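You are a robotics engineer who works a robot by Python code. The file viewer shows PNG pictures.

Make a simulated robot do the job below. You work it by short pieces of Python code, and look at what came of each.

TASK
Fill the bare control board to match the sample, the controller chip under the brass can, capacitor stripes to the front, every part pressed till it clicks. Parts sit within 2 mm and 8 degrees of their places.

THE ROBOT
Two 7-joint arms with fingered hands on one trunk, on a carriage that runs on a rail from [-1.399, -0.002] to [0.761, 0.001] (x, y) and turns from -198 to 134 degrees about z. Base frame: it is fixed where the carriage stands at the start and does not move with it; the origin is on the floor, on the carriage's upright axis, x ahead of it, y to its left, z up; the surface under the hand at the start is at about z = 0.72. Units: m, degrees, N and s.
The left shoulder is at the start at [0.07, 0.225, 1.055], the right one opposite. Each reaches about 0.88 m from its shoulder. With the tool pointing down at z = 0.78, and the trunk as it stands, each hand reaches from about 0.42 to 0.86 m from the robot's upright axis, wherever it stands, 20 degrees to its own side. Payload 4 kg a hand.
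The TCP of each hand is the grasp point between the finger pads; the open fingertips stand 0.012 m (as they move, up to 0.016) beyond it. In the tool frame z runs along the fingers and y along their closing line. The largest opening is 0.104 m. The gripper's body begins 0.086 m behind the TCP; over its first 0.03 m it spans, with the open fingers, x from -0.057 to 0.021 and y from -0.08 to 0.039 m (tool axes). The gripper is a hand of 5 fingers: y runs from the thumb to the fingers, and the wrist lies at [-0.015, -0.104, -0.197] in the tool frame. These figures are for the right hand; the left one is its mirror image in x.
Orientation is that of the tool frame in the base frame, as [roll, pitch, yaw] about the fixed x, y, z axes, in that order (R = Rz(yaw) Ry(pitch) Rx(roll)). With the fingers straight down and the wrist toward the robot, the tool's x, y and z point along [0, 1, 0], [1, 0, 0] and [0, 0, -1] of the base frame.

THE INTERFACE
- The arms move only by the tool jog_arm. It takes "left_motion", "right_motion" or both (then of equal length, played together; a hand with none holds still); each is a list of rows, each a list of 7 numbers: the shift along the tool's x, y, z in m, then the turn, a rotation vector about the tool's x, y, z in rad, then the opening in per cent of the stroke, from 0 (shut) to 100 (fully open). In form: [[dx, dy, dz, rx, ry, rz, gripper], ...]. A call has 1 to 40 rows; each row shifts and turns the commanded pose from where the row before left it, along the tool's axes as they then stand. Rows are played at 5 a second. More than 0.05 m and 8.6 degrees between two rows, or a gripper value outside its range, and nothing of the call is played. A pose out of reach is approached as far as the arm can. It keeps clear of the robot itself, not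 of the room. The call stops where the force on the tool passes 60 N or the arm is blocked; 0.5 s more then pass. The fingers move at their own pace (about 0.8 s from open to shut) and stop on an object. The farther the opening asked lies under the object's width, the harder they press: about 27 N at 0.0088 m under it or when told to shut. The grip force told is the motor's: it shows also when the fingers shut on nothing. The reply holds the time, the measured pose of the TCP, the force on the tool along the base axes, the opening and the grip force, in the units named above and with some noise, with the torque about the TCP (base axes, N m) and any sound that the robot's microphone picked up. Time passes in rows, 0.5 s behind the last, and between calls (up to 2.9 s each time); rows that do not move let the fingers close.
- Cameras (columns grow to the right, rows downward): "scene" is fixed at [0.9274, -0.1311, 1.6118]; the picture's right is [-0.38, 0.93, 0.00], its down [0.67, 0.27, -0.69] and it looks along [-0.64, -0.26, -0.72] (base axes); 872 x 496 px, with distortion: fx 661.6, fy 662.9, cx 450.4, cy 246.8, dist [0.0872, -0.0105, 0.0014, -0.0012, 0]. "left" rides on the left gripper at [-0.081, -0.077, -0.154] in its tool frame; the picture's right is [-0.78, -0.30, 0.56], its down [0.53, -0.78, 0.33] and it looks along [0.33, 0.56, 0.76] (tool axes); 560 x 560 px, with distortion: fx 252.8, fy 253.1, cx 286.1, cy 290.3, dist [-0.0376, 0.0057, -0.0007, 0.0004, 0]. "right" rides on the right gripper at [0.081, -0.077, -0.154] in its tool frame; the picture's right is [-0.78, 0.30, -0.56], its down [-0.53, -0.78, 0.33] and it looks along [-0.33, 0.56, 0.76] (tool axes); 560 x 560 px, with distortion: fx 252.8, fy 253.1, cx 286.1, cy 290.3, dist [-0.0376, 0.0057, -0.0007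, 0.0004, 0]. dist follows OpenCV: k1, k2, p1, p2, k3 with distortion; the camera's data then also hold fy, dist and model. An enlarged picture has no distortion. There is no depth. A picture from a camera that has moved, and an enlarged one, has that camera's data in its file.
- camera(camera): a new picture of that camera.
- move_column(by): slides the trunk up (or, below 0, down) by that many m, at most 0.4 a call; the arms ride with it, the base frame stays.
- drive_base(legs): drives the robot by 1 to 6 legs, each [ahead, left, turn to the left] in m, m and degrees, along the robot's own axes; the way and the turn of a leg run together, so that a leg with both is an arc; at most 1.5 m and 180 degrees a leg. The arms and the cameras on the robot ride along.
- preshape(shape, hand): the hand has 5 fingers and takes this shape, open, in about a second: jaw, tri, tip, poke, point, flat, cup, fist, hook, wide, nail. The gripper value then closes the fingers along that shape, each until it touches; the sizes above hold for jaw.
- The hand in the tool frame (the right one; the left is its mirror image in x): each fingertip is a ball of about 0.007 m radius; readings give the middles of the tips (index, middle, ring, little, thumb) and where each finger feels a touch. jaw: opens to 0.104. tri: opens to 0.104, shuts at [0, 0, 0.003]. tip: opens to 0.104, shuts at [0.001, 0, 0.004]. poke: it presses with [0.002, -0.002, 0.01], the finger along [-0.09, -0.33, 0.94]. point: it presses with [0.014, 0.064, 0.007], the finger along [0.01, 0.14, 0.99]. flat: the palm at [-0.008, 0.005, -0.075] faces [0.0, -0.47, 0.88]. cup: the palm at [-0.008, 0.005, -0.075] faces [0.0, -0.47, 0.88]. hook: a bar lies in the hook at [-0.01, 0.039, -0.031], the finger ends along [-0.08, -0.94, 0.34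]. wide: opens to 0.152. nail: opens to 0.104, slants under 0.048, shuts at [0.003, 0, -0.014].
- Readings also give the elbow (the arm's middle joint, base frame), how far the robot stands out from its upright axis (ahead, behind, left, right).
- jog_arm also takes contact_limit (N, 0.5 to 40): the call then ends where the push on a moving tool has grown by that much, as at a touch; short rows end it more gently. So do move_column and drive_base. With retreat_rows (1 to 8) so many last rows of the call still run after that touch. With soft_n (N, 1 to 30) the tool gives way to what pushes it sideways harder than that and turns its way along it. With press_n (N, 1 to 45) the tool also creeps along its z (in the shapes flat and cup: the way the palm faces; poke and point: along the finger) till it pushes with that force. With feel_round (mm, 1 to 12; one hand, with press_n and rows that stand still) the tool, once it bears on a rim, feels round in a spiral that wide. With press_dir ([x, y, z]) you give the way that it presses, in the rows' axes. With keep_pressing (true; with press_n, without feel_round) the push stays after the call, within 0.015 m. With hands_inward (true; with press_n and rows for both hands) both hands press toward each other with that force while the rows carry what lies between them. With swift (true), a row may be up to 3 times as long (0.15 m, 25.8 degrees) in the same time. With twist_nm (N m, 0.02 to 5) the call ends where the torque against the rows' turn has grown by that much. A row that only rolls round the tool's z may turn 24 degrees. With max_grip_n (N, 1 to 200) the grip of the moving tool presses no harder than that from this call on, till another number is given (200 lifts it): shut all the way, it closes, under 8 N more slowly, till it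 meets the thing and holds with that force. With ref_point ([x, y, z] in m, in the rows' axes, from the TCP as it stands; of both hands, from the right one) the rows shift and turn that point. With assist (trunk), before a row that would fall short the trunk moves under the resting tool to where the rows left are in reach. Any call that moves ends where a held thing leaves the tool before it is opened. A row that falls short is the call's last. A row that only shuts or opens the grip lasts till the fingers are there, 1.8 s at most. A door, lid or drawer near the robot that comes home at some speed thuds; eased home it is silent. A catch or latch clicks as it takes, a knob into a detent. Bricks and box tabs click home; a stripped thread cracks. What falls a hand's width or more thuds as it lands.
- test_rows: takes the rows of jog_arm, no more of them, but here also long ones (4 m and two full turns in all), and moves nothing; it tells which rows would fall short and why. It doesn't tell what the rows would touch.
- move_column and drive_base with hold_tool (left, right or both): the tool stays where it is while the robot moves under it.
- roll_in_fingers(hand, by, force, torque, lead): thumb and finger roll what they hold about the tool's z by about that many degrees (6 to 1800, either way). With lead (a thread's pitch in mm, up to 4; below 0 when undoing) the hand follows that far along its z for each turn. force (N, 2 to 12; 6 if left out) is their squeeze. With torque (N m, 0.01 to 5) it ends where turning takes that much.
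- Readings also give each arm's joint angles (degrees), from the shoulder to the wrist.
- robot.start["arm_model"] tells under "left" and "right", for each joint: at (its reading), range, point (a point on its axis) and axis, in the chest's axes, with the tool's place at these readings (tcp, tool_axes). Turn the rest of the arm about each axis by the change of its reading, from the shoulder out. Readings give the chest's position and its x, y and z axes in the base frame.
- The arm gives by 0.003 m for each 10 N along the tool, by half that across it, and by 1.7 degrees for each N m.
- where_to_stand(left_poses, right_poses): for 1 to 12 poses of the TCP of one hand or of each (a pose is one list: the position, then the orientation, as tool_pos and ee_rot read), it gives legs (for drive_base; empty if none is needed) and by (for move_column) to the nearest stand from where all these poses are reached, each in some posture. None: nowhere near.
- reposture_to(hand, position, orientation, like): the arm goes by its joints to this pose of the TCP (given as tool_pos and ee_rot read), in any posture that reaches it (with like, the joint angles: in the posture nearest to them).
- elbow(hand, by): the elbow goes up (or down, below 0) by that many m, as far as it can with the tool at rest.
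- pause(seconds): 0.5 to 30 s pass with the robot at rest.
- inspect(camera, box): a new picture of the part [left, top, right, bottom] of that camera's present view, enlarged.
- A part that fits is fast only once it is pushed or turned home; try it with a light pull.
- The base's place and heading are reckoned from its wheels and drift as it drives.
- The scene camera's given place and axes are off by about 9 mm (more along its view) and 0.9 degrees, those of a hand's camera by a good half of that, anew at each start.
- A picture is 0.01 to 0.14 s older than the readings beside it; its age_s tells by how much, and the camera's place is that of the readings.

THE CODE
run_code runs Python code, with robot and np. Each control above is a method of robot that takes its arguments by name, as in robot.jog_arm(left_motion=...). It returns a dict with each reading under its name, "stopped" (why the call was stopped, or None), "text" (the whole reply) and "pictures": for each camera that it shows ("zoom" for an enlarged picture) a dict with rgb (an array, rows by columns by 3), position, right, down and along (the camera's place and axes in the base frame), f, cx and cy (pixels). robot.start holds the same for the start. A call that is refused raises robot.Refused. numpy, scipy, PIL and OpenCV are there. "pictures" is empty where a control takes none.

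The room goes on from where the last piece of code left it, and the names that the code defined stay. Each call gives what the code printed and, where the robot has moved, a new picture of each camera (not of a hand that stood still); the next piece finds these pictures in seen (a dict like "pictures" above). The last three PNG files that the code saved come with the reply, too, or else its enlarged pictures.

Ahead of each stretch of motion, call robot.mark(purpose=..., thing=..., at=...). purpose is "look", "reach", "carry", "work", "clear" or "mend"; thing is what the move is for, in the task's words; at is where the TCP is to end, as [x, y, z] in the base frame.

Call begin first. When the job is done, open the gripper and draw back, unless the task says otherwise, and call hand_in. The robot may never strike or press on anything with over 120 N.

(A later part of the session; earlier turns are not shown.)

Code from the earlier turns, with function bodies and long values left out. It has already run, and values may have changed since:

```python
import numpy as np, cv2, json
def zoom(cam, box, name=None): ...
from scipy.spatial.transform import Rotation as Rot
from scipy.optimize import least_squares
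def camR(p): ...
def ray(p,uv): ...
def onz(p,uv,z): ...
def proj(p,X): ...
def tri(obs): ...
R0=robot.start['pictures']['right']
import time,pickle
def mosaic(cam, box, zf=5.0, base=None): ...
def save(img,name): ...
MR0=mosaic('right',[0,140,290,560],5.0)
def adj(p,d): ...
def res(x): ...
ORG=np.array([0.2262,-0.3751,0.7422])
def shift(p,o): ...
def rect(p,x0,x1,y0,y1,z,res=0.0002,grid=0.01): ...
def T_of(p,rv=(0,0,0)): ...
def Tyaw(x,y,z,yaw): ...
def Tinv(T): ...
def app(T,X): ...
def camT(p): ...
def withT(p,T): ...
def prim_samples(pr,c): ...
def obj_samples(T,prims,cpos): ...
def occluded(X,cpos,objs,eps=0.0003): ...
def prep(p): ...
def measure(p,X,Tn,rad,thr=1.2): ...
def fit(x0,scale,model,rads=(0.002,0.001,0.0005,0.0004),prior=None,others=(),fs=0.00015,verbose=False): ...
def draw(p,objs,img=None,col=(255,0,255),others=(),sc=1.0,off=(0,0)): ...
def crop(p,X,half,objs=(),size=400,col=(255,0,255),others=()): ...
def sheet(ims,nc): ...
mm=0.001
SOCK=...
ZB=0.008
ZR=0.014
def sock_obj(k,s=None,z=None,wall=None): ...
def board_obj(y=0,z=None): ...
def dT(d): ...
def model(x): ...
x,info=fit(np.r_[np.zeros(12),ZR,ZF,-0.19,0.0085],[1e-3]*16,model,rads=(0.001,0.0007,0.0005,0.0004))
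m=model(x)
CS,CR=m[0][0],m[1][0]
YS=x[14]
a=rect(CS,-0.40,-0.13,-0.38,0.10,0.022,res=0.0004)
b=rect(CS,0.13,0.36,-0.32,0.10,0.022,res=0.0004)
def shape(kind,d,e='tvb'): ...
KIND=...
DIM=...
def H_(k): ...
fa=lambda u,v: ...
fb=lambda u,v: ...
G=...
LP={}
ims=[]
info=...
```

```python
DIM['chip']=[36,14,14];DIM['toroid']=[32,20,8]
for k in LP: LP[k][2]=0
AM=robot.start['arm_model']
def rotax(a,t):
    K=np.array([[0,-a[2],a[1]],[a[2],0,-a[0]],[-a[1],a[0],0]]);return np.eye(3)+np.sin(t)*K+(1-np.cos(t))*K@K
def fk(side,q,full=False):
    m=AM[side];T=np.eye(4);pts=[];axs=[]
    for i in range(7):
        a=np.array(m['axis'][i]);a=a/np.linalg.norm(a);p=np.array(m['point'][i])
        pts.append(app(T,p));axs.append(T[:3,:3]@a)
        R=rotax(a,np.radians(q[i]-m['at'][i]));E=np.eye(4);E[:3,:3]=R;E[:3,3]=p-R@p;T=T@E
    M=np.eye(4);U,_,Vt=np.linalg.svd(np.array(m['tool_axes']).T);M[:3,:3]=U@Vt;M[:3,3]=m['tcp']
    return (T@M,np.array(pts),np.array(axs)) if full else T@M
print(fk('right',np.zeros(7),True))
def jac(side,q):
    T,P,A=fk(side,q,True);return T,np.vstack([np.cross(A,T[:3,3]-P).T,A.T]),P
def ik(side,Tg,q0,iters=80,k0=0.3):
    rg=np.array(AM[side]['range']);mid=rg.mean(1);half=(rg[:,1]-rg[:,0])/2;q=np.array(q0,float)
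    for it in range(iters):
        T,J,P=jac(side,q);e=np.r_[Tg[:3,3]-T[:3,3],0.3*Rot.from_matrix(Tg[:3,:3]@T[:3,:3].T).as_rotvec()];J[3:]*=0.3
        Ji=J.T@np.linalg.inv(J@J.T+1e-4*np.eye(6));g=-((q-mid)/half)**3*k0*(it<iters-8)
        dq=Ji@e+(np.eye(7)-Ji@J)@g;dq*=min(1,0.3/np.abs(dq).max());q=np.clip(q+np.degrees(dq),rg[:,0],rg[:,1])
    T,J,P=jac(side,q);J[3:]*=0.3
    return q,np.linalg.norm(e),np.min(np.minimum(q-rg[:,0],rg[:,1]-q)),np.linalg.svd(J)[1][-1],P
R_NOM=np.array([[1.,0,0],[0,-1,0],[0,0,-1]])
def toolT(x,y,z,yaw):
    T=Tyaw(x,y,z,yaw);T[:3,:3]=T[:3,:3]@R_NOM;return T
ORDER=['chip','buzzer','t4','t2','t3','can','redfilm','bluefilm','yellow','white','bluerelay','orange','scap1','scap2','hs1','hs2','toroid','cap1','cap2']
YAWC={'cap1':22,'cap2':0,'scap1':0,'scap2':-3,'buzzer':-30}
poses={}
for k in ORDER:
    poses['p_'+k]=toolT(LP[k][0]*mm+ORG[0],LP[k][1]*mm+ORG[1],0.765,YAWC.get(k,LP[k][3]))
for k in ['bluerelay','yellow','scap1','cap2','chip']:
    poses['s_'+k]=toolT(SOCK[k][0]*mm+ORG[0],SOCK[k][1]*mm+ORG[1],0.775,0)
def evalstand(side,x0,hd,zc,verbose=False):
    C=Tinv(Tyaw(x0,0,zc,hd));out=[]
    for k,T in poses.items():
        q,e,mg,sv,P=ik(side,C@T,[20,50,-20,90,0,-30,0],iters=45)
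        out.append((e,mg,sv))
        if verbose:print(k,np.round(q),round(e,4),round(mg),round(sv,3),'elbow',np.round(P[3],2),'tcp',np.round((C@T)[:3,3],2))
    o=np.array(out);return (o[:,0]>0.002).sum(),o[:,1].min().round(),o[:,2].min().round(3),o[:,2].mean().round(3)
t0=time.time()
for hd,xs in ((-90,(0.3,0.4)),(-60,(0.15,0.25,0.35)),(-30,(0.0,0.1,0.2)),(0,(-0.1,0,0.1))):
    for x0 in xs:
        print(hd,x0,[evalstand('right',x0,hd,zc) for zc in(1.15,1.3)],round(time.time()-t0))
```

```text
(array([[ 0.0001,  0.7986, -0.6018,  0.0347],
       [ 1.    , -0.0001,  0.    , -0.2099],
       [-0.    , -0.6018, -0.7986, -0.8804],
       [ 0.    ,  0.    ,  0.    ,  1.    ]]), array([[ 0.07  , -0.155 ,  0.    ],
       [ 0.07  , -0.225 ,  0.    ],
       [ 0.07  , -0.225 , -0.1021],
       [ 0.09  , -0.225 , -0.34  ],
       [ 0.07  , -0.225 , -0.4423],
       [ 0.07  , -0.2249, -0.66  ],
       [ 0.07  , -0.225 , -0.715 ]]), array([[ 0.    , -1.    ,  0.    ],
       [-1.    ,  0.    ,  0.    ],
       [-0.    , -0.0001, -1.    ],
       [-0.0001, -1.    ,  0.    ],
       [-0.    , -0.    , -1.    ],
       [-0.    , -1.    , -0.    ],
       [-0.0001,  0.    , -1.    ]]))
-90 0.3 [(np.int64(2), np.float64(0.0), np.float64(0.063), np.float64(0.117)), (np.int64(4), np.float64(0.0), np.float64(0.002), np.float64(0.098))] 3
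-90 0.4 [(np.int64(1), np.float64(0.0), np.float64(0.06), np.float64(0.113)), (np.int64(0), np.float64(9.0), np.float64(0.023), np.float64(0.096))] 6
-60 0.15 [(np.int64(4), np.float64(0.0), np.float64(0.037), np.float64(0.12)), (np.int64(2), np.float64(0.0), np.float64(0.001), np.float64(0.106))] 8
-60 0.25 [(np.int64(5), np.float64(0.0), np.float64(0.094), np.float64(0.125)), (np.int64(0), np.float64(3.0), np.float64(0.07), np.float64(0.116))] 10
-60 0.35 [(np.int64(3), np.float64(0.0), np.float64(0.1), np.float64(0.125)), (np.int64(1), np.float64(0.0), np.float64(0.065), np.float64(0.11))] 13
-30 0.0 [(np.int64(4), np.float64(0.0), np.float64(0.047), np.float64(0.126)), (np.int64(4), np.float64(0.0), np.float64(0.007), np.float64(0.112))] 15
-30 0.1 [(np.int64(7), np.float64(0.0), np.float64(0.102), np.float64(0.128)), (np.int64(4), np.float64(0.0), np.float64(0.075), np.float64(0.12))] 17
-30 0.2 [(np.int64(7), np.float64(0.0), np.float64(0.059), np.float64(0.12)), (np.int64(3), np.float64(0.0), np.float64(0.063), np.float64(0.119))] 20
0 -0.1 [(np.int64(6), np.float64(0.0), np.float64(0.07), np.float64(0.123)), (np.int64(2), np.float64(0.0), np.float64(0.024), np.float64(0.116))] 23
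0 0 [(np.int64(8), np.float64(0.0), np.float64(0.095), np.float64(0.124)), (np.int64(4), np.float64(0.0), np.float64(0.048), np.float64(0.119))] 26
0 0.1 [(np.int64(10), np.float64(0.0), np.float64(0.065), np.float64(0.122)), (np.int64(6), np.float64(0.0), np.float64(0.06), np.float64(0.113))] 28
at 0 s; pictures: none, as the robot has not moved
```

```python
for a in ((0.25,-60,1.27),(0.38,-85,1.22)):
    print(a,evalstand('right',*a,verbose=True))
def pose6(T): return list(T[:3,3])+list(Rot.from_matrix(T[:3,:3]).as_euler('xyz',degrees=True))
sel=['p_chip','p_buzzer','p_t4','p_t3','p_redfilm','p_bluefilm','p_orange','p_hs1','p_hs2','s_bluerelay','s_yellow','p_scap1']
r=robot.where_to_stand(right_poses=[pose6(poses[k]) for k in sel]);print(r['text'])
```

```text
p_chip [ 28.  21. -53.  85.  19. -54.  27.] 0.0 44 0.118 elbow [ 0.24 -0.33 -0.28] tcp [ 0.56 -0.05 -0.5 ]
p_buzzer [-51.  -6.  41. 122.  10. -45.  30.] 0.0 15 0.117 elbow [-0.18 -0.2  -0.23] tcp [ 0.12 -0.49 -0.5 ]
p_t4 [ 35.  27. -51.  73.  54. -46. -18.] 0.0 50 0.087 elbow [ 0.26 -0.36 -0.25] tcp [ 0.59 -0.12 -0.5 ]
p_t2 [-42.  14.  28. 118.  24. -47.   8.] 0.0 24 0.109 elbow [-0.14 -0.32 -0.25] tcp [ 0.26 -0.45 -0.5 ]
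p_t3 [ 39.  22. -47.  61.  43. -43.  -2.] 0.0 45 0.08 elbow [ 0.28 -0.34 -0.24] tcp [ 0.66 -0.16 -0.5 ]
p_can [-34.  23.  16. 116.   9. -54.  33.] 0.0 28 0.122 elbow [-0.09 -0.36 -0.27] tcp [ 0.33 -0.43 -0.5 ]
p_redfilm [ 34.  -7. -46.  58. -17. -83.  86.] 0.0 16 0.105 elbow [ 0.27 -0.17 -0.27] tcp [ 0.6  -0.02 -0.5 ]
p_bluefilm [-50.  33.  34. 102. -93.  56. 105.] 0.0 16 0.106 elbow [-0.13 -0.42 -0.19] tcp [ 0.22 -0.47 -0.5 ]
p_yellow [ -1.  44.  -1.  80.  26. -48.  32.] 0.0 64 0.102 elbow [ 0.09 -0.46 -0.24] tcp [ 0.49 -0.55 -0.5 ]
p_white [  6.  24. -46. 108.  -4. -67.  46.] 0.0 36 0.141 elbow [ 0.12 -0.35 -0.31] tcp [ 0.44 -0.09 -0.5 ]
p_bluerelay [-57.  -4.  34. 125.   7. -41.  33.] 0.0 9 0.118 elbow [-0.2  -0.21 -0.2 ] tcp [ 0.12 -0.45 -0.5 ]
p_orange [ 11.  22. -57. 107.   3. -62.  32.] 0.0 37 0.134 elbow [ 0.14 -0.34 -0.31] tcp [ 0.4 -0.  -0.5]
p_scap1 [-64.   3.  27. 125.  19. -31.  14.] 0.0 2 0.107 elbow [-0.23 -0.25 -0.17] tcp [ 0.13 -0.41 -0.5 ]
p_scap2 [ 30.   3. -42.  68. -14. -78.  74.] 0.0 26 0.129 elbow [ 0.25 -0.23 -0.29] tcp [ 0.61 -0.08 -0.5 ]
p_hs1 [  5.  24.  23.  78.  -6. -66.  46.] 0.0 47 0.147 elbow [ 0.12 -0.37 -0.3 ] tcp [ 0.46 -0.61 -0.5 ]
p_hs2 [ 28.  -4. -22.  63. -30. -90.  89.] 0.0 19 0.113 elbow [ 0.24 -0.2  -0.29] tcp [ 0.6  -0.18 -0.5 ]
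p_toroid [-19.  21.  12. 109.  -5. -68.  51.] 0.0 35 0.139 elbow [-0.01 -0.35 -0.31] tcp [ 0.38 -0.45 -0.5 ]
p_cap1 [ -6.  11. -48. 111. -28. -78.  58.] 0.0 33 0.146 elbow [ 0.05 -0.27 -0.34] tcp [ 0.36 -0.03 -0.5 ]
p_cap2 [-21.  36.  20.  93.  27. -49.  21.] 0.0 45 0.109 elbow [-0.01 -0.43 -0.26] tcp [ 0.39 -0.56 -0.5 ]
s_bluerelay [-49.  32. -18. 133. -31. -65.  78.] 0.0 11 0.11 elbow [-0.14 -0.4  -0.21] tcp [ 0.21 -0.27 -0.5 ]
s_yellow [-21.   8. -41. 119. -42. -85.  69.] 0.0 25 0.144 elbow [-0.03 -0.26 -0.32] tcp [ 0.31 -0.09 -0.5 ]
s_scap1 [-37.  26.  -2. 126. -10. -62.  55.] 0.0 18 0.123 elbow [-0.1  -0.37 -0.26] tcp [ 0.31 -0.33 -0.5 ]
s_cap2 [ -8.  12. -31. 113. -27. -83.  63.] 0.0 31 0.15 elbow [ 0.04 -0.29 -0.33] tcp [ 0.41 -0.15 -0.5 ]
s_chip [-26.  23. -26. 126. -27. -77.  67.] 0.0 18 0.13 elbow [-0.05 -0.35 -0.29] tcp [ 0.31 -0.21 -0.5 ]
(0.25, -60, 1.27) (np.int64(0), np.float64(2.0), np.float64(0.08), np.float64(0.12))
p_chip [ 38.  16. -64.  87.  33. -56.  11.] 0.0 39 0.114 elbow [ 0.28 -0.3  -0.26] tcp [ 0.52  0.06 -0.45]
p_buzzer [-30.  17.  38. 116.  23. -62.  12.] 0.0 28 0.122 elbow [-0.08 -0.33 -0.29] tcp [ 0.3  -0.52 -0.45]
p_t4 [ 45.  15. -60.  70.  65. -55. -34.] 0.0 38 0.094 elbow [ 0.31 -0.3  -0.23] tcp [ 0.57  0.01 -0.45]
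p_t2 [-23.  70. -11. 109.  34. -33.  39.] 0.0 35 0.073 elbow [ 0.04 -0.54 -0.12] tcp [ 0.42 -0.42 -0.45]
p_t3 [ 50.   9. -57.  54.  57. -49. -21.] 0.0 32 0.076 elbow [ 0.34 -0.26 -0.21] tcp [ 0.66  0.   -0.45]
p_can [ -5.  57. -19. 108.  27. -50.  41.] 0.0 36 0.105 elbow [ 0.07 -0.51 -0.19] tcp [ 0.47 -0.38 -0.45]
p_redfilm [ 34.  -9. -59.  70. -11. -85.  74.] 0.0 14 0.129 elbow [ 0.27 -0.15 -0.27] tcp [ 0.54  0.1  -0.45]
p_bluefilm [-17.  70.  -7.  87. 111. -54. -82.] 0.0 49 0.075 elbow [ 0.05 -0.54 -0.12] tcp [ 0.38 -0.47 -0.45]
p_yellow [ 36.  38. -30.  60.  41. -48.   9.] 0.0 58 0.084 elbow [ 0.25 -0.42 -0.21] tcp [ 0.67 -0.42 -0.45]
p_white [ 18.  27. -56. 113.  12. -67.  31.] 0.0 31 0.135 elbow [ 0.18 -0.37 -0.29] tcp [ 0.42 -0.02 -0.45]
p_bluerelay [-35.  15.  36. 121.  26. -60.   7.] 0.0 23 0.117 elbow [-0.1  -0.32 -0.28] tcp [ 0.29 -0.48 -0.45]
p_orange [ 19.  25. -65. 115.  20. -64.  14.] 0.0 29 0.128 elbow [ 0.18 -0.35 -0.3 ] tcp [ 0.35  0.04 -0.45]
p_scap1 [-39.  16.  36. 122.  43. -58. -18.] 0.0 22 0.108 elbow [-0.12 -0.33 -0.26] tcp [ 0.28 -0.44 -0.45]
p_scap2 [ 36.  -0. -57.  75.  -4. -78.  65.] 0.0 23 0.141 elbow [ 0.28 -0.21 -0.27] tcp [ 0.57  0.05 -0.45]
p_hs1 [ 33.  27.  -9.  57.   4. -61.  40.] 0.0 50 0.104 elbow [ 0.25 -0.38 -0.24] tcp [ 0.66 -0.48 -0.45]
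p_hs2 [ 34.  -5. -42.  67. -18. -91.  82.] 0.0 18 0.121 elbow [ 0.27 -0.18 -0.27] tcp [ 0.6  -0.04 -0.45]
p_toroid [  6.  38. -14. 100.  12. -68.  47.] 0.0 44 0.141 elbow [ 0.12 -0.43 -0.27] tcp [ 0.53 -0.38 -0.45]
p_cap1 [ -2.  18. -55. 122. -15. -78.  41.] 0.0 22 0.139 elbow [ 0.07 -0.32 -0.33] tcp [ 0.33 -0.01 -0.45]
p_cap2 [ 20.  51. -26.  77.  47. -45.  14.] 0.0 67 0.086 elbow [ 0.16 -0.49 -0.2 ] tcp [ 0.58 -0.47 -0.45]
s_bluerelay [-41.  45.  -8. 137.  -1. -58.  50.] 0.0 7 0.101 elbow [-0.07 -0.46 -0.2 ] tcp [ 0.3  -0.28 -0.44]
s_yellow [-17.  19. -45. 131. -28. -83.  51.] 0.0 13 0.131 elbow [-0.01 -0.32 -0.32] tcp [ 0.31 -0.08 -0.44]
s_scap1 [-12.  53. -21. 124.  13. -61.  52.] 0.0 20 0.115 elbow [ 0.04 -0.49 -0.21] tcp [ 0.41 -0.3  -0.44]
s_cap2 [  2.  19. -41. 119. -12. -83.  49.] 0.0 25 0.147 elbow [ 0.1  -0.32 -0.32] tcp [ 0.42 -0.1  -0.44]
s_chip [-12.  38. -32. 131.  -6. -75.  54.] 0.0 13 0.123 elbow [ 0.03 -0.42 -0.27] tcp [ 0.36 -0.19 -0.44]
(0.38, -85, 1.22) (np.int64(0), np.float64(7.0), np.float64(0.073), np.float64(0.113))
legs: [[0.0739, 0.0001, 0.0]]
by: 0.2
at 0 s; pictures: scene
```

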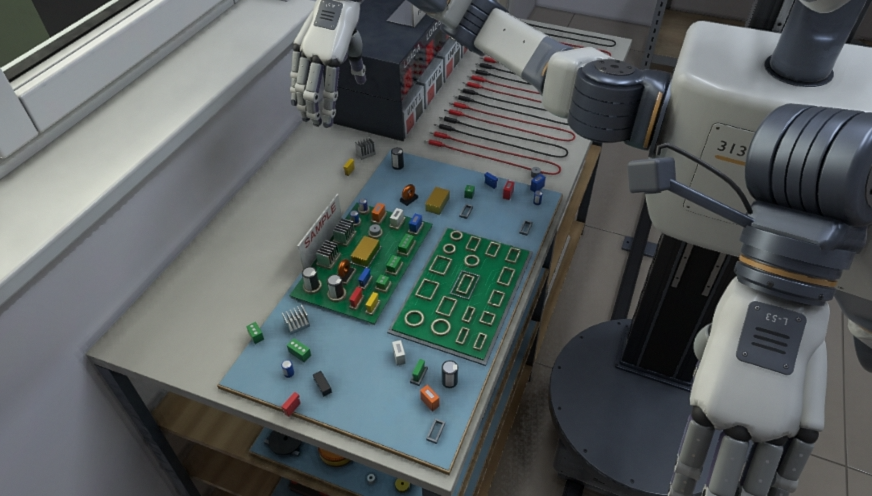

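```python
def rx(a):return rotax(np.array([1.,0,0]),a)
def ry(a):return rotax(np.array([0,1.,0]),a)
def rz(a):return rotax(np.array([0,0,1.]),a)
M0=fk('right',np.zeros(7));SH=np.array([0.07,-0.225,0]);WR0=np.array([0.07,-0.225,-0.66])
wr_tool=app(Tinv(M0),WR0);print(wr_tool)
RG=np.array(AM['right']['range'])
q4s=np.radians(np.linspace(0,150,601));EL=np.array([0.02,0,-0.34]);FA=np.array([-0.02,0,-0.32])
dtab=np.array([np.linalg.norm(EL+ry(-a)@FA) for a in q4s]);i0=dtab.argmax()
def ik_all(T,psis=np.radians(np.arange(-60,121,6))):
    w=app(T,wr_tool)-SH;d=np.linalg.norm(w)
    if d>dtab[i0]-0.003 or d<dtab[-1]:return np.zeros((0,8))
    q4=np.interp(-d,-dtab[i0:],q4s[i0:]);v=EL+ry(-q4)@FA;u=w/d
    def fr(a,b):
        a=a/np.linalg.norm(a);b=b-a*(a@b);b/=np.linalg.norm(b);return np.c_[a,b,np.cross(a,b)]
    Rr=fr(w,np.array([-0.6,0,-0.8]))@fr(v,EL).T
    R3=Rot.from_rotvec(-psis[:,None]*u).as_matrix()@Rr
    e=Rot.from_matrix(R3).as_euler('YXZ',degrees=True)
    Rw=np.transpose(R3@ry(-q4),(0,2,1))@T[:3,:3]@M0[:3,:3].T
    f=Rot.from_matrix(Rw).as_euler('ZYZ',degrees=True)
    return np.c_[-e,np.full(len(e),np.degrees(q4)),-f,np.degrees(psis)]
t=ik_all(Tinv(Tyaw(0.38,0,1.22,-85))@poses['p_chip']);print(np.round(t[::4]));print(fk('right',t[10,:7])-Tinv(Tyaw(0.38,0,1.22,-85))@poses['p_chip'])
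def best_q(T):
    Q=ik_all(T)
    if not len(Q):return -99,None
    mg=np.minimum(Q[:,:7]-RG[:,0],RG[:,1]-Q[:,:7]).min(1);mg=np.minimum(mg,abs(Q[:,5])-5);i=mg.argmax();return mg[i],Q[i]
out=[]
for hd in range(-100,1,10):
    b=[]
    for x0 in np.arange(-0.05,0.56,0.05):
        for zc in(1.15,1.2,1.25,1.3,1.35):
            C=Tinv(Tyaw(x0,0,zc,hd));ms={k:min(best_q(C@T)[0],best_q(C@T_of((0,0,0.06))@T)[0]) for k,T in poses.items()}
            b.append((round(min(ms.values())),round(x0,2),zc,min(ms,key=ms.get)))
    b.sort(reverse=True);print(hd,[(int(a),float(x),z,k) for a,x,z,k in b[:4]])
```

```text
[-0.0151 -0.1045 -0.1973]
[[  22.  -56.   38.   87.  -21.  -67.  -79.  -60.]
 [  11.  -41.   12.   87.  -10.  -72.  -61.  -36.]
 [  10.  -25.   -6.   87.    1.  -73.  -44.  -12.]
 [  15.  -10.  -23.   87.   13.  -71.  -26.   12.]
 [  23.    4.  -40.   87.   23.  -66.   -9.   36.]
 [  35.   14.  -60.   87.   32.  -58.    9.   60.]
 [  51.   19.  -83.   87.   38.  -48.   26.   84.]
 [  68.   18. -106.   87.   41.  -37.   45.  108.]]
[[ 0.  0.  0.  0.]
 [ 0. -0. -0.  0.]
 [-0. -0.  0. -0.]
 [ 0.  0.  0.  0.]]
-100 [(3, 0.45, 1.2, 's_yellow'), (2, 0.4, 1.2, 's_bluerelay'), (-2, 0.45, 1.15, 's_yellow'), (-3, 0.4, 1.15, 's_bluerelay')]
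-90 [(12, 0.4, 1.3, 'p_redfilm'), (5, 0.45, 1.25, 's_yellow'), (5, 0.4, 1.25, 's_bluerelay'), (4, 0.35, 1.25, 's_bluerelay')]
-80 [(17, 0.4, 1.35, 'p_hs1'), (11, 0.4, 1.3, 's_bluerelay'), (10, 0.45, 1.3, 's_yellow'), (9, 0.35, 1.3, 's_bluerelay')]
-70 [(18, 0.4, 1.35, 's_yellow'), (17, 0.35, 1.35, 's_bluerelay'), (16, 0.45, 1.35, 's_yellow'), (12, 0.3, 1.35, 'p_redfilm')]
-60 [(16, 0.4, 1.35, 's_yellow'), (15, 0.35, 1.35, 'p_scap1'), (15, 0.25, 1.35, 's_bluerelay'), (13, 0.45, 1.35, 's_bluerelay')]
-50 [(12, 0.35, 1.35, 'p_scap1'), (9, 0.2, 1.35, 'p_buzzer'), (8, 0.3, 1.35, 'p_scap1'), (8, 0.15, 1.3, 's_bluerelay')]
-40 [(13, 0.35, 1.35, 'p_scap1'), (8, 0.3, 1.35, 'p_scap1'), (6, 0.3, 1.3, 's_chip'), (5, 0.15, 1.35, 'p_buzzer')]
-30 [(7, 0.3, 1.35, 'p_scap1'), (6, 0.3, 1.3, 's_chip'), (3, 0.25, 1.35, 'p_scap1'), (3, 0.1, 1.35, 'p_buzzer')]
-20 [(7, 0.05, 1.3, 's_bluerelay'), (6, 0.1, 1.35, 'p_buzzer'), (3, 0.3, 1.35, 's_scap1'), (1, 0.25, 1.35, 'p_scap1')]
-10 [(6, 0.05, 1.35, 'p_t2'), (5, 0.0, 1.3, 'p_bluefilm'), (2, 0.1, 1.35, 'p_buzzer'), (2, 0.05, 1.3, 'p_t2')]
0 [(5, -0.05, 1.3, 'p_t2'), (4, 0.0, 1.35, 'p_t2'), (1, 0.25, 1.3, 's_scap1'), (1, 0.05, 1.35, 'p_t2')]
at 0 s; pictures: none, as the robot has not moved
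```

```python
LOG=[]
def show(r,keys=('t','right_tool_pos','right_ee_rot','right_ft_force','right_ft_torque','right_gripper_width','right_grasp_force','right_joint angles')):
    LOG.append({k:v for k,v in r.items() if k!='pictures'})
    print('\n'.join(l for l in r['text'].split('\n') if not l.startswith(('left_','stands out','chest axes','trunk travel','right_elbow'))))
robot.mark(purpose='reach',thing='the bench with the control board and its parts',at=[-0.124,-0.385,1.042])
r=robot.drive_base(legs=[[0.37,0,0],[0,0,-70]])
print(r['text']);LAST=r
```

```text
t: 5.3
left_tool_pos: [0.5288, -0.6041, 1.1417]
left_ee_rot: [-180.0, -0.1, 19.2]
left_ft_force: [-0.7, -0.6, -0.6]
left_ft_torque: [-0.01, -0.04, 0.01]
left_gripper_width: 0.1036
left_grasp_force: 0.0
left_shape: jaw
left_fingertips: [[-0.0067, 0.0576, 0.0022], [0.0111, 0.0594, 0.0039], [0.0281, 0.0597, -0.0001], [0.043, 0.0568, -0.0192], [0.0002, -0.0592, 0.0019]]
left_joint angles: [94.5, -13.5, -30.3, 60.0, 20.4, -115.2, 36.6]
left_elbow: [0.631, -0.3276, 1.0985]
right_tool_pos: [-0.1273, -0.3779, 1.0431]
right_ee_rot: [-180.0, 0.2, 19.3]
right_ft_force: [0.1, -0.6, 0.6]
right_ft_torque: [-0.06, -0.01, -0.01]
right_gripper_width: 0.104
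right_grasp_force: 0.1
right_shape: jaw
right_fingertips: [[0.0061, 0.0583, 0.0026], [-0.0112, 0.0592, 0.0033], [-0.0278, 0.0589, 0.0006], [-0.043, 0.0569, -0.0185], [-0.0001, -0.0591, 0.0015]]
right_joint angles: [100.7, 128.4, -57.5, 106.3, 108.5, -95.9, -16.6]
right_elbow: [-0.1435, -0.0451, 1.0285]
trunk travel left (down, up): [-0.55, 0.39]
robot x, y, heading: [0.3698, 0.0018, -70.9]
stands out: [0.698, 0.775, 0.617, 1.922]
chest position: [0.372, 0.0006, 1.0549]
chest axes: [[0.3303, -0.9439, 0.0003], [0.9439, 0.3303, 0.0005], [-0.0006, 0.0002, 1.0]]
at 5 s; pictures: scene, right, left
```

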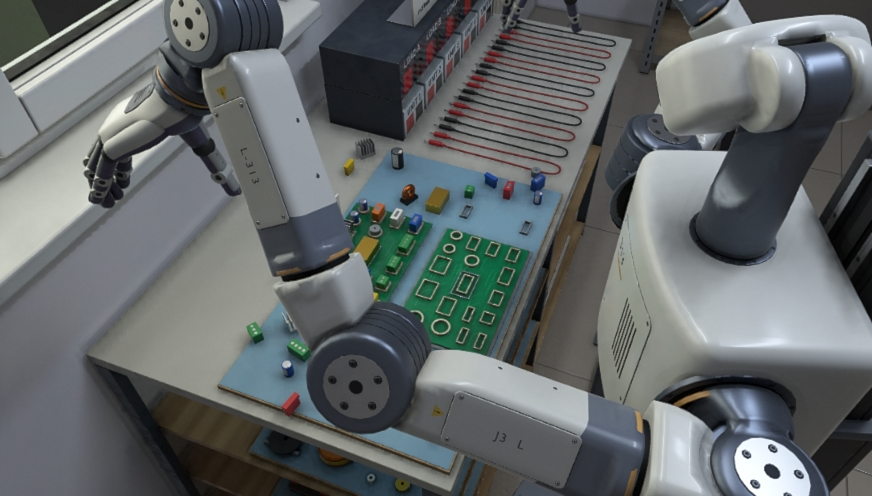

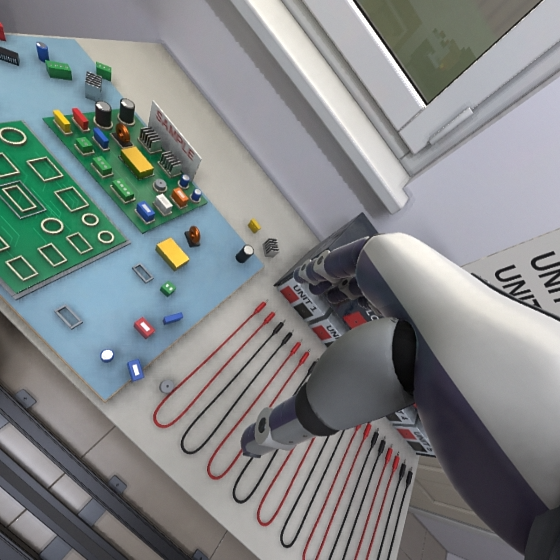

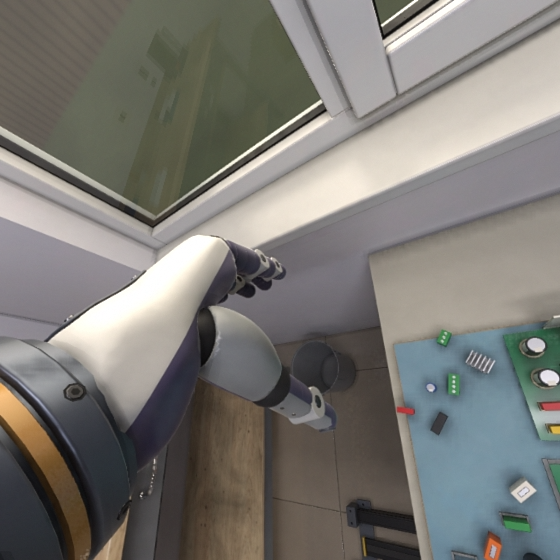

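```python
def pose_T(r,side='right'):
    T=np.eye(4);T[:3,:3]=Rot.from_euler('xyz',r[side+'_ee_rot'],degrees=True).as_matrix();T[:3,3]=r[side+'_tool_pos'];return T
HE0=Tinv(pose_T(robot.start))@camT(R0);print(HE0);print(Tinv(pose_T(LAST))@camT(LAST['pictures']['right']))
print(Tinv(pose_T(LAST))@camT(seen['right']))
M1=mosaic('right',[0,90,300,420],3.5)
print(M1['position'],LAST['pictures']['right']['position'])
DIM['sign']=[140,2,66]
def part_obj(k,P=None,e='tvb'):
    P=LP[k] if P is None else P
    return Tyaw(P[0]*mm,P[1]*mm,P[2]*mm,P[3]),shape(KIND[k],DIM[k],e)
SAMPLE=[(Tyaw(SOCK[k][0]*mm,SOCK[k][1]*mm+YS,ZB,0),shape(KIND[k],DIM[k],'t')) for k in SOCK if k not in('chip','toroid')]
PLACED=[];HELD=None
def landmarks():
    o=[sock_obj(k) for k in SOCK if k not in PLACED]+[board_obj(),board_obj(YS)]
    return o+SAMPLE
def loose(): return [part_obj(k) for k in LP if k not in PLACED and k!=HELD]
def localize(p,T0,objs,rads=(0.004,0.002,0.001,0.0005,0.0004),others=(),sp=0.003,sr=0.01):
    prep(p)
    c=app(Tinv(T0),np.array([o[0][:3,3] for o in objs]));uv=c[:,:2]/np.maximum(c[:,2:],1e-3)*p['f']+[p['cx'],p['cy']]
    H,W=p['rgb'].shape[:2];mg=np.array([0.6*W if o[1][0].get('L',0)>0.1 else 0.05*W for o in objs])
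    ins=(c[:,2]>0)&(uv[:,0]>-mg)&(uv[:,0]<W+mg)&(uv[:,1]>-mg)&(uv[:,1]<H+mg)
    objs=[o for o,i in zip(objs,ins) if i]
    x,info=fit(np.zeros(6),[1e-3]*6,lambda x:[(withT(p,T0@dT(x)),objs)],rads=rads,others=others,prior=lambda x:np.r_[x[:3]/sp,x[3:]/sr])
    return withT(p,T0@dT(x)),x,info
def brief(info): return 'n=%d/%d inl=%d med=%.3f sd=%s'%(info['n'],info['nvis'],info['inl'],info['med'],np.round(info['sd']*1000,2))
# first guess from the start calibration
WB0=camT(CR)@Tinv(camT(MR0))
C1,x,info=localize(M1,WB0@camT(M1),landmarks()+loose(),rads=(0.008,0.006,0.004,0.002,0.001,0.0005),sp=0.01,sr=0.02)
print(x,brief(info))
save(draw(C1,landmarks()+loose()),'a.png')
```

```text
[[-0.7781 -0.5339 -0.331   0.0815]
 [ 0.2973 -0.7772  0.5546 -0.0763]
 [-0.5533  0.3331  0.7635 -0.1564]
 [ 0.      0.      0.      1.    ]]
Traceback (most recent call last):
  File "code17", line 4, in <module>
    HE0=Tinv(pose_T(robot.start))@camT(R0);print(HE0);print(Tinv(pose_T(LAST))@camT(LAST['pictures']['right']))
                                                                                    ~~~~~~~~~~~~~~~~^^^^^^^^^
KeyError: 'right'
at 5 s; pictures: none, as the robot has not moved
```

```python
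print(LAST['pictures'].keys())
print(Tinv(pose_T(LAST))@camT(seen['right']))
M1=mosaic('right',[0,90,300,420],3.5)
print(M1['position'],seen['right']['position'])
def part_obj(k,P=None,e='tvb'):
    P=LP[k] if P is None else P
    return Tyaw(P[0]*mm,P[1]*mm,P[2]*mm,P[3]),shape(KIND[k],DIM[k],e)
SAMPLE=[(Tyaw(SOCK[k][0]*mm,SOCK[k][1]*mm+YS,ZB,0),shape(KIND[k],DIM[k],'t')) for k in SOCK if k not in('chip','toroid')]
PLACED=[];HELD=None
def landmarks():
    o=[sock_obj(k) for k in SOCK if k not in PLACED]+[board_obj(),board_obj(YS)]
    return o+SAMPLE
def loose(): return [part_obj(k) for k in LP if k not in PLACED and k!=HELD]
def localize(p,T0,objs,rads=(0.004,0.002,0.001,0.0005,0.0004),others=(),sp=0.003,sr=0.01):
    prep(p)
    c=app(Tinv(T0),np.array([o[0][:3,3] for o in objs]));uv=c[:,:2]/np.maximum(c[:,2:],1e-3)*p['f']+[p['cx'],p['cy']]
    H,W=p['rgb'].shape[:2];mg=np.array([0.6*W if o[1][0].get('L',0)>0.1 else 0.05*W for o in objs])
    ins=(c[:,2]>0)&(uv[:,0]>-mg)&(uv[:,0]<W+mg)&(uv[:,1]>-mg)&(uv[:,1]<H+mg)
    objs=[o for o,i in zip(objs,ins) if i]
    x,info=fit(np.zeros(6),[1e-3]*6,lambda x:[(withT(p,T0@dT(x)),objs)],rads=rads,others=others,prior=lambda x:np.r_[x[:3]/sp,x[3:]/sr])
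    return withT(p,T0@dT(x)),x,info
def brief(info): return 'n=%d/%d inl=%d med=%.3f sd=%s'%(info['n'],info['nvis'],info['inl'],info['med'],np.round(info['sd']*1000,2))
WB0=camT(CR)@Tinv(camT(MR0))
save(draw(withT(M1,WB0@camT(M1)),landmarks()+loose()),'a.png')
```

```text
dict_keys([])
[[-0.7776 -0.534  -0.3319  0.0808]
 [ 0.2958 -0.7765  0.5563 -0.0768]
 [-0.5548  0.3345  0.7618 -0.1536]
 [ 0.      0.      0.      1.    ]]
[-0.0759 -0.2785  1.1964] [-0.0759 -0.2785  1.1964]
at 5 s; pictures: a.png
```

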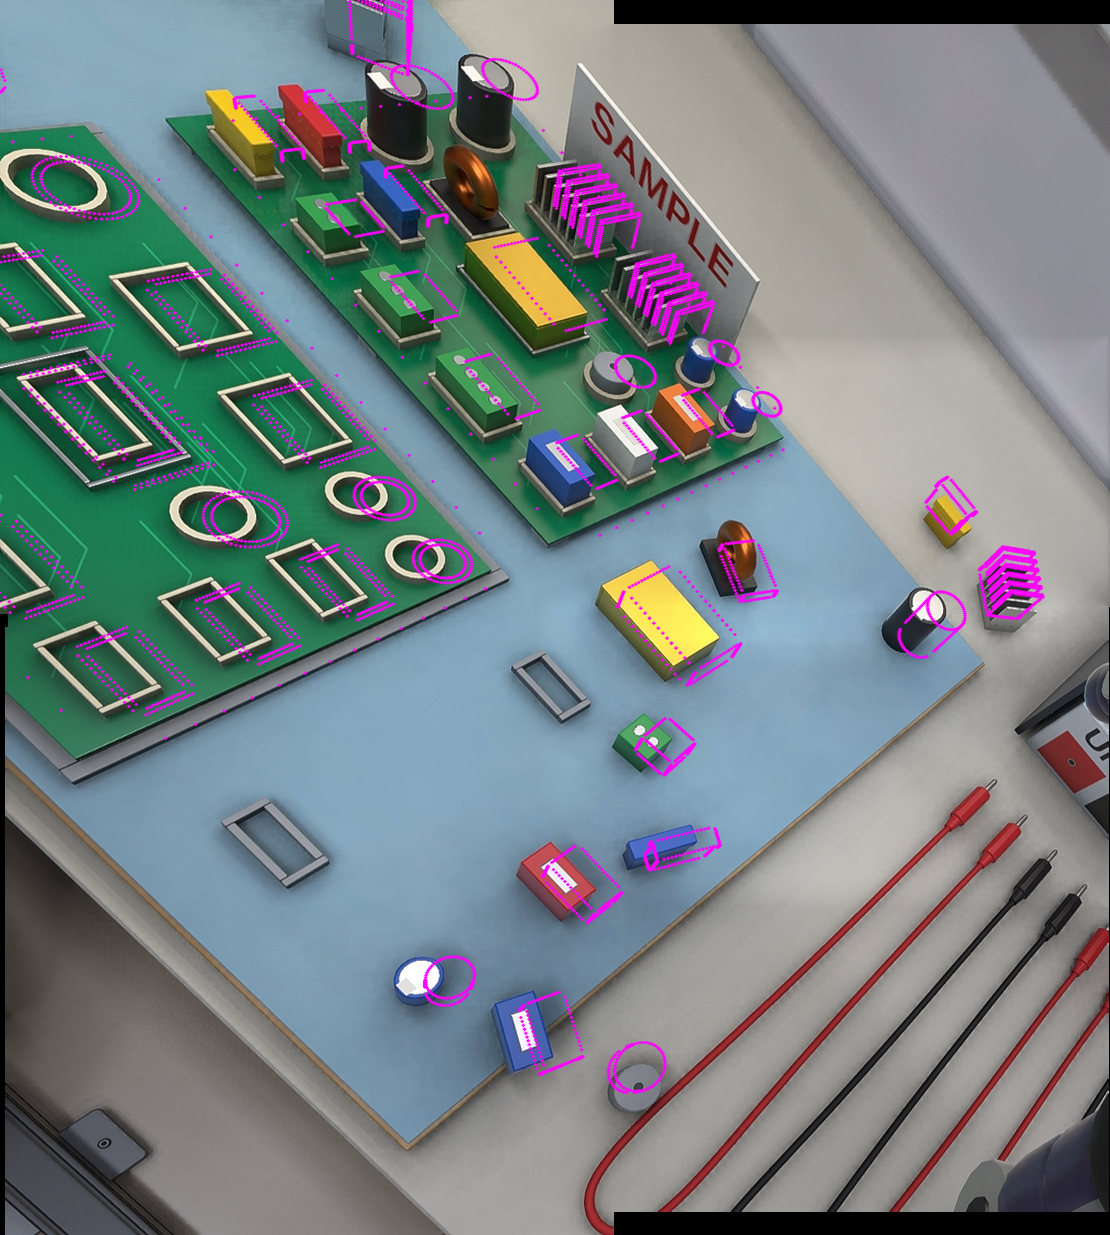

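```python
def pnp(p,T0,X,uv):
    s=least_squares(lambda x:np.r_[(proj(withT(p,T0@dT(x)),X)-uv).ravel(),x*20],np.zeros(6),x_scale=1e-3);return T0@dT(s.x),s.fun
X=[(-.125,.08,ZB),(-.125,-.08,ZB),(.125,YS+.08,ZB),(-.125,YS+.08,ZB),(-.125,YS-.08,ZB),(-0.26156,0.05519,0.026),(0.095,-0.052,ZR)]
uv=[(77,758),(500,569),(165,118),(548,544),(783,437),(418,978),(52,180)]
T1,f=pnp(M1,WB0@camT(M1),X,np.array(uv,float));print(np.round(f,1))
OFFMAT=['buzzer','yellow','hs1']
C1,x,info=localize(M1,T1,landmarks(),rads=(0.002,0.001,0.0006,0.0005));print(x,brief(info))
# refit parts with three views
INIT={'buzzer':((638,1086),0.016),'yellow':((949,517),0.025),'hs1':((1012,590),0.032)}
ims=[]
for k in G:
    P=LP[k].copy()
    if k in INIT:
        X,e=tri([(C1,np.array(INIT[k][0],float)),(CS,proj(CS,[P[0]*mm,P[1]*mm,H_(k)])[0])]);print(k,X-[0,0,H_(k)],e)
        P[:3]=(X-[0,0,H_(k)])/mm
    f=lambda x:[(c,[part_obj(k,x)]) for c in (CS,CR,C1)]
    oth=[part_obj(j) for j in LP if j!=k]
    xx,info=fit(P,[1]*4,f,rads=(0.0015,0.001,0.0006,0.0004),prior=lambda x:np.r_[(x[2]-P[2])/3,(x[3]-P[3])/20],others=oth)
    LP[k]=xx;print(k,np.round(xx,2),brief(info))
    if P[0]<0:
        c,o=f(xx)[2];ims.append(crop(c,o[0][0][:3,3]+[0,0,0.014],0.03,o,size=300))
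save(sheet(ims,4),'a.png')
```

```text
[-1.1  1.1 -7.1  0.7  0.3 -0.5  2.1 -0.3  1.7  0.1  2.6 -1.1  1.5 -0.1  0.1  0.1  0.1  0.1  0.1  0.1]
[ 0.003  -0.001  -0.0001 -0.0024 -0.0035 -0.0013] n=1317/1447 inl=1093 med=0.094 sd=[0.21 0.17 0.14 0.27 0.35 0.28]
scap1 [-262.07   55.15   -0.57    2.45] n=72/136 inl=60 med=0.127 sd=[  75.08   58.96  132.6  2624.24]
bluerelay [-303.02   43.01    0.23  -22.91] n=86/158 inl=62 med=0.121 sd=[102.74  60.64 142.39 341.52]
buzzer [-0.3532  0.0256 -0.0122] [array([-0.1,  0.1]), array([-0.1, -0. ])]
buzzer [-353.48   25.57  -12.36   -9.68] n=70/129 inl=47 med=0.100 sd=[ 120.61   75.09  153.23 2035.25]
redrelay [-262.09   -5.      0.04    0.39] n=97/162 inl=66 med=0.079 sd=[ 80.23  54.81 126.86 272.17]
bluefilm [-277.13  -47.25   -0.51   67.16] n=139/209 inl=95 med=0.150 sd=[ 60.04  60.32 117.51 348.92]
t2 [-232.1   -76.1     0.19    6.77] n=108/162 inl=87 med=0.085 sd=[ 58.22  54.61 117.27 354.73]
can [-185.29 -125.14   -0.1     0.38] n=150/162 inl=92 med=0.204 sd=[ 55.27  59.32 126.46 158.78]
toroid [-176.24 -182.12    0.95  -20.66] n=120/162 inl=90 med=0.156 sd=[ 58.06  61.82 140.82 326.32]
cap2 [-262.12 -245.22    0.02   -4.62] n=101/138 inl=37 med=0.319 sd=[  84.38   96.8   138.66 3070.9 ]
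hs1 [-0.2844 -0.3296 -0.0131] [array([ 2.8, -1.6]), array([3.8, 5. ])]
hs1 [-285.24 -331.45  -12.21  -36.62] n=346/567 inl=275 med=0.097 sd=[ 38.14  46.86  58.62 168.21]
yellow [-0.2201 -0.3352 -0.0141] [array([ 2.7, -1.6]), array([3.9, 4.8])]
yellow [-220.35 -336.51  -12.72   -0.96] n=201/213 inl=127 med=0.166 sd=[ 48.45  65.82 100.2  282.54]
cap1 [176.97  42.95   0.14  -4.  ] n=91/137 inl=71 med=0.114 sd=[  70.07   54.23  101.26 2162.42]
orange [221.92  28.87   0.39  61.17] n=108/155 inl=83 med=0.120 sd=[ 72.54  51.61 104.86 239.93]
greenfilm [185.04  -5.08  -0.27   1.09] n=137/216 inl=100 med=0.078 sd=[ 67.01  46.78 104.51 180.21]
white [166.1  -47.12   0.13  37.18] n=105/162 inl=91 med=0.088 sd=[ 66.65  51.76 106.49 241.96]
chip [ 255.11 -134.41    0.43   54.11] n=104/162 inl=68 med=0.117 sd=[ 73.24  57.65 121.93 215.32]
redfilm [ 305.39 -156.29   -0.54  -10.44] n=134/214 inl=99 med=0.157 sd=[ 74.08  46.63 119.44 231.88]
t4 [ 217.16 -196.3     0.18   75.78] n=108/162 inl=87 med=0.041 sd=[ 59.98  46.46 102.   250.85]
scap2 [ 254.28 -193.26   -0.26    0.26] n=86/133 inl=60 med=0.112 sd=[  73.83   62.67  114.35 3464.67]
hs2 [ 170.08 -228.38   -0.11  -38.7 ] n=442/564 inl=333 med=0.114 sd=[ 33.21  28.27  60.07 112.72]
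t3 [ 213.16 -278.42    0.11   55.87] n=105/147 inl=85 med=0.087 sd=[ 59.13  54.3  113.78 255.73]
at 5 s; pictures: a.png
```

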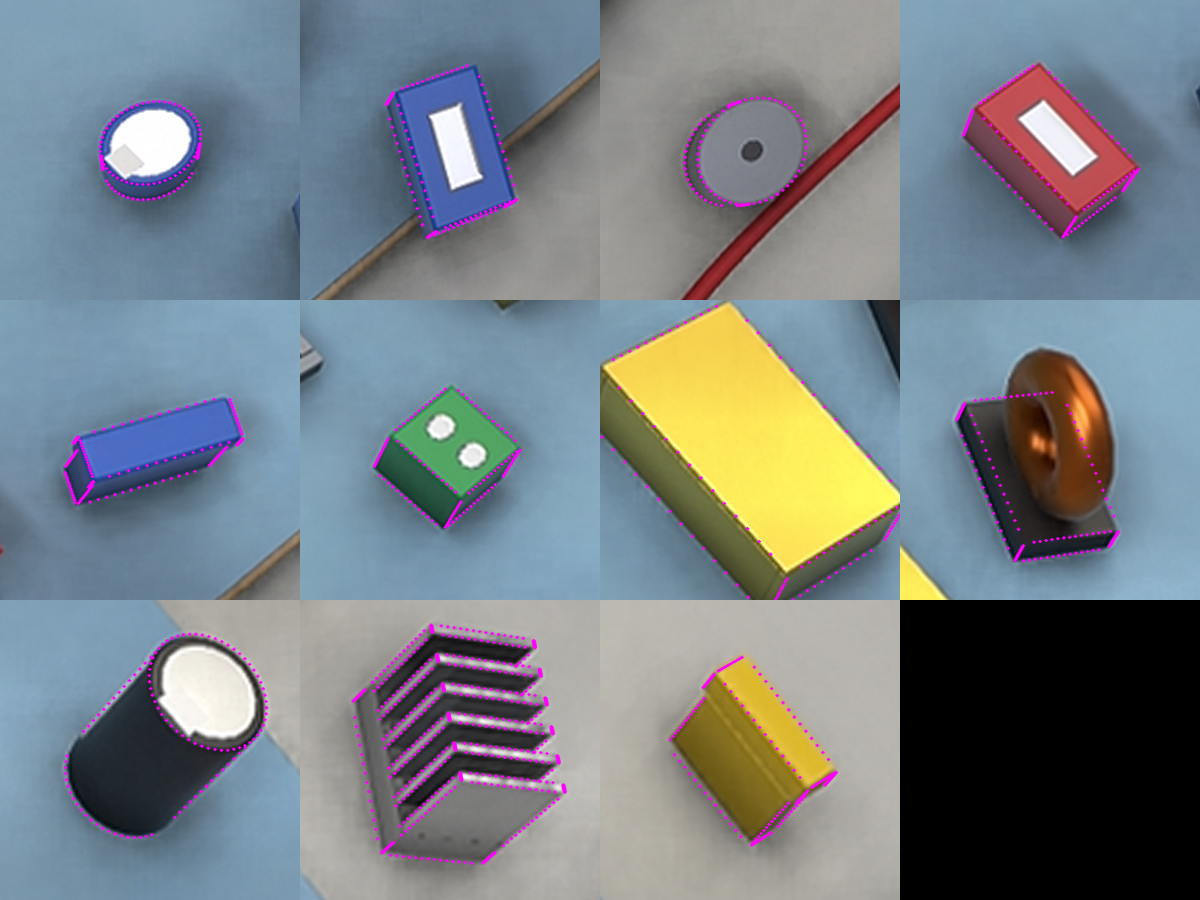

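```python
for k in LP: LP[k][2]=-12.2 if k in OFFMAT else 0
HEn=np.eye(4);HEn[:3,:3]=Rot.from_matrix(np.array([Tinv(pose_T(robot.start))[:3,:3]@camT(R0)[:3,:3],Tinv(pose_T(LAST))[:3,:3]@camT(M1)[:3,:3]])).mean().as_matrix();HEn[:3,3]=[0.081,-0.077,-0.154]
WB=camT(C1)@Tinv(camT(M1));BW=Tinv(WB);print(BW,Rot.from_matrix(BW[:3,:3]).as_rotvec(degrees=True))
def chestT(r):
    T=np.eye(4);U,_,Vt=np.linalg.svd(np.array(r['chest axes']).T);T[:3,:3]=U@Vt;T[:3,3]=r['chest position'];return T
CH=chestT(LAST);print(CH@fk('right',LAST['right_joint angles']),pose_T(LAST))
CH2=T_of((0,0,0.295))@CH
Q=ik_all(Tinv(CH2)@pose_T(LAST),np.radians(np.arange(-60,181,15)));print(np.round(Q))
print('hover t2');Th=BW@toolT(LP['t2'][0]*mm,LP['t2'][1]*mm,0.16,7);print(np.round(ik_all(Tinv(CH2)@Th,np.radians(np.arange(-60,121,15)))))
print('hover relay');Th=BW@toolT(LP['bluerelay'][0]*mm,LP['bluerelay'][1]*mm,0.16,-10);print(np.round(ik_all(Tinv(CH2)@Th,np.radians(np.arange(-60,121,15)))))
```

```text
[[ 1.     -0.      0.0064  0.2301]
 [ 0.      1.      0.0014 -0.3691]
 [-0.0064 -0.0014  1.      0.743 ]
 [ 0.      0.      0.      1.    ]] [-0.081   0.3645  0.0009]
[[ 0.944   0.3299 -0.0013 -0.1267]
 [ 0.3299 -0.944  -0.0017 -0.3785]
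 [-0.0018  0.0011 -1.      1.0429]
 [ 0.      0.      0.      1.    ]] [[ 0.9438  0.3305 -0.0033 -0.1273]
 [ 0.3305 -0.9438 -0.0012 -0.3779]
 [-0.0035 -0.     -1.      1.0431]
 [ 0.      0.      0.      1.    ]]
[[  20.   21.   94.  112.   21. -132.  -79.  -60.]
 [   7.   20.   89.  112.   38. -125.  -65.  -45.]
 [  -6.   21.   85.  112.   51. -116.  -55.  -30.]
 [ -18.   22.   81.  112.   62. -106.  -47.  -15.]
 [ -31.   25.   77.  112.   70.  -94.  -42.    0.]
 [ -44.   28.   74.  112.   78.  -82.  -38.   15.]
 [ -58.   31.   72.  112.   86.  -69.  -36.   30.]
 [ -71.   35.   70.  112.   93.  -56.  -36.   45.]
 [ -86.   39.   70.  112.  103.  -44.  -39.   60.]
 [-101.   43.   71.  112.  116.  -32.  -46.   75.]
 [-117.   47.   74.  112.  140.  -21.  -63.   90.]
 [-135.   50.   79.  112. -177.  -17. -100.  105.]
 [-154.   52.   84.  112. -136.  -23. -135.  120.]
 [-174.   52.   91.  112. -114.  -33. -151.  135.]
 [ 167.   51.   98.  112. -101.  -45. -157.  150.]
 [ 148.   49.  103.  112.  -92.  -58. -159.  165.]
 [ 131.   46.  107.  112.  -85.  -71. -159.  180.]]
hover t2
[[  17.  -11.   82.  116.   16.  -94.  -69.  -60.]
 [   5.   -8.   72.  116.   24.  -90.  -57.  -45.]
 [  -6.   -3.   62.  116.   31.  -84.  -45.  -30.]
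 [ -17.    3.   53.  116.   36.  -77.  -34.  -15.]
 [ -26.   11.   46.  116.   41.  -69.  -23.    0.]
 [ -35.   20.   40.  116.   43.  -60.  -12.   15.]
 [ -43.   30.   35.  116.   44.  -51.   -1.   30.]
 [ -52.   40.   31.  116.   42.  -42.   12.   45.]
 [ -60.   51.   29.  116.   36.  -33.   29.   60.]
 [ -72.   62.   30.  116.   24.  -27.   52.   75.]
 [ -89.   72.   38.  116.    4.  -23.   82.   90.]
 [-133.   80.   72.  116.  -18.  -25.  114.  105.]
 [ 161.   78.  128.  116.  -33.  -31.  139.  120.]]
hover relay
[[  12.  -10.  101.  121.   25.  -96.  -67.  -60.]
 [  -1.  -11.   91.  121.   33.  -89.  -56.  -45.]
 [ -14.  -10.   80.  121.   39.  -82.  -45.  -30.]
 [ -26.   -7.   70.  121.   43.  -73.  -34.  -15.]
 [ -38.   -2.   61.  121.   46.  -63.  -24.    0.]
 [ -48.    5.   54.  121.   47.  -54.  -13.   15.]
 [ -58.   13.   47.  121.   46.  -44.   -1.   30.]
 [ -68.   22.   42.  121.   41.  -35.   14.   45.]
 [ -77.   32.   38.  121.   29.  -27.   36.   60.]
 [ -86.   42.   36.  121.    8.  -22.   67.   75.]
 [ -97.   53.   36.  121.  -17.  -24.  101.   90.]
 [-112.   63.   40.  121.  -35.  -30.  128.  105.]
 [-136.   71.   54.  121.  -44.  -38.  147.  120.]]
at 5 s; pictures: none, as the robot has not moved
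```

```python
def flip(q):
    q=np.array(q[:7]);w=lambda a:(a+180)%360-180
    return np.array([w(q[0]+180),180-q[1],w(q[2]+180),*q[3:]])
def sim(qa,qb,C):
    Ta,Tb=C@fk('right',qa),C@fk('right',qb);out=[]
    for s in np.linspace(0,1,9):
        T,P,_=fk('right',qa+(qb-qa)*s,True);T=C@T;a,b=Ta[:3,3],Tb[:3,3];u=np.clip((T[:3,3]-a)@(b-a)/((b-a)@(b-a)),0,1)
        out.append(np.r_[T[:3,3],np.linalg.norm(T[:3,3]-a-u*(b-a)),np.degrees(np.arccos(-T[2,2])),app(C,P[3])])
    return np.round(out,2)
qn=np.array(LAST['right_joint angles'])
Th=BW@toolT(LP['t2'][0]*mm,LP['t2'][1]*mm,0.16,7);Qh=ik_all(Tinv(CH2)@Th,np.radians([15,30,45]))
print('ride up');print(sim(qn,Qh[1,:7],CH2))
print('hold');print(flip(Q[9]));print(sim(flip(Q[9]),Qh[1,:7],CH2))
Tc=BW@toolT(LP['chip'][0]*mm,LP['chip'][1]*mm,0.16,54);Qc=ik_all(Tinv(CH2)@Tc,np.radians([15,30,45,60]));print(np.round(Qc))
print('ride up, chip');print(sim(qn,Qc[2,:7],CH2))
```

```text
ride up
[[-0.13 -0.38  1.34  0.    0.12 -0.14 -0.05  1.32]
 [-0.09 -0.46  1.36  0.1  13.96 -0.16 -0.12  1.38]
 [-0.02 -0.55  1.34  0.19 20.87 -0.15 -0.2   1.39]
 [ 0.06 -0.6   1.29  0.26 20.81 -0.13 -0.26  1.36]
 [ 0.12 -0.62  1.21  0.3  15.71 -0.12 -0.3   1.3 ]
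 [ 0.16 -0.62  1.13  0.29  9.39 -0.1  -0.29  1.22]
 [ 0.15 -0.59  1.05  0.25  6.76 -0.08 -0.23  1.16]
 [ 0.1  -0.54  0.97  0.15  5.79 -0.07 -0.13  1.12]
 [-0.   -0.45  0.9   0.    0.38 -0.05 -0.02  1.13]]
hold
[  79.0627  136.6154 -108.7064  112.279   116.23    -31.6423  -45.6282]
[[-0.13 -0.38  1.04  0.    0.2  -0.13 -0.    1.39]
 [-0.1  -0.45  1.07  0.09 11.77 -0.15 -0.09  1.42]
 [-0.02 -0.52  1.07  0.15 16.45 -0.15 -0.18  1.42]
 [ 0.08 -0.55  1.04  0.19 14.92 -0.14 -0.25  1.38]
 [ 0.17 -0.55  1.02  0.23  9.89 -0.12 -0.28  1.31]
 [ 0.22 -0.55  1.    0.26  6.94 -0.11 -0.27  1.23]
 [ 0.21 -0.54  0.98  0.25  8.57 -0.09 -0.21  1.16]
 [ 0.14 -0.52  0.94  0.16  7.47 -0.07 -0.13  1.13]
 [-0.   -0.45  0.9   0.    0.38 -0.05 -0.02  1.13]]
[[  9.   2. -19. 100.  15. -73. -15.  15.]
 [ 14.  13. -29. 100.  20. -69.  -3.  30.]
 [ 21.  22. -41. 100.  24. -65.   9.  45.]
 [ 30.  29. -55. 100.  28. -59.  21.  60.]]
ride up, chip
[[-0.13 -0.38  1.34  0.    0.12 -0.14 -0.05  1.32]
 [-0.1  -0.47  1.33  0.08 10.89 -0.16 -0.12  1.36]
 [-0.05 -0.55  1.3   0.16 18.83 -0.15 -0.2   1.37]
 [ 0.02 -0.61  1.25  0.21 23.44 -0.13 -0.28  1.35]
 [ 0.1  -0.65  1.17  0.22 24.52 -0.09 -0.34  1.31]
 [ 0.2  -0.66  1.09  0.21 22.19 -0.05 -0.37  1.25]
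 [ 0.3  -0.63  1.01  0.16 16.9   0.01 -0.38  1.18]
 [ 0.4  -0.58  0.94  0.09  9.36  0.06 -0.35  1.11]
 [ 0.49 -0.5   0.9   0.    0.38  0.12 -0.3   1.05]]
at 5 s; pictures: none, as the robot has not moved
```

```python
robot.mark(purpose='reach',thing='first part for the control board (trunk up to working height)',at=[-0.127,-0.378,1.043])
r=robot.move_column(by=0.295,hold_tool='right');show(r)
r=robot.preshape(shape='tri',hand='right');show(r);LAST=r
```

```text
t: 10.0
right_tool_pos: [-0.1259, -0.3787, 1.0422]
right_ee_rot: [-179.9, 0.2, 19.3]
right_ft_force: [1.0, -0.3, -0.8]
right_ft_torque: [0.01, 0.01, 0.02]
right_gripper_width: 0.104
right_grasp_force: 0.1
right_shape: jaw
right_fingertips: [[0.0061, 0.0583, 0.0026], [-0.0112, 0.0592, 0.0033], [-0.0278, 0.0589, 0.0006], [-0.043, 0.0569, -0.0185], [-0.0001, -0.0591, 0.0015]]
right_joint angles: [115.2, 146.6, -109.2, 112.3, 89.6, -62.6, -35.9]
robot x, y, heading: [0.3698, 0.0018, -70.8]
chest position: [0.372, 0.001, 1.348]
t: 10.9
right_tool_pos: [-0.1263, -0.3788, 1.0433]
right_ee_rot: [-180.0, 0.2, 19.3]
right_ft_force: [0.0, 0.1, 0.9]
right_ft_torque: [-0.03, -0.02, 0.01]
right_gripper_width: 0.1021
right_grasp_force: 0.0
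right_shape: tri
right_fingertips: [[0.0077, 0.0575, 0.0027], [-0.0078, 0.0595, 0.0039], [-0.0254, -0.0076, -0.05], [-0.0359, -0.009, -0.056], [-0.0001, -0.0591, 0.0015]]
right_joint angles: [115.2, 146.6, -109.0, 112.4, 89.6, -62.7, -35.8]
robot x, y, heading: [0.3698, 0.0018, -70.8]
chest position: [0.372, 0.001, 1.3478]
at 11 s; pictures: scene, left
```

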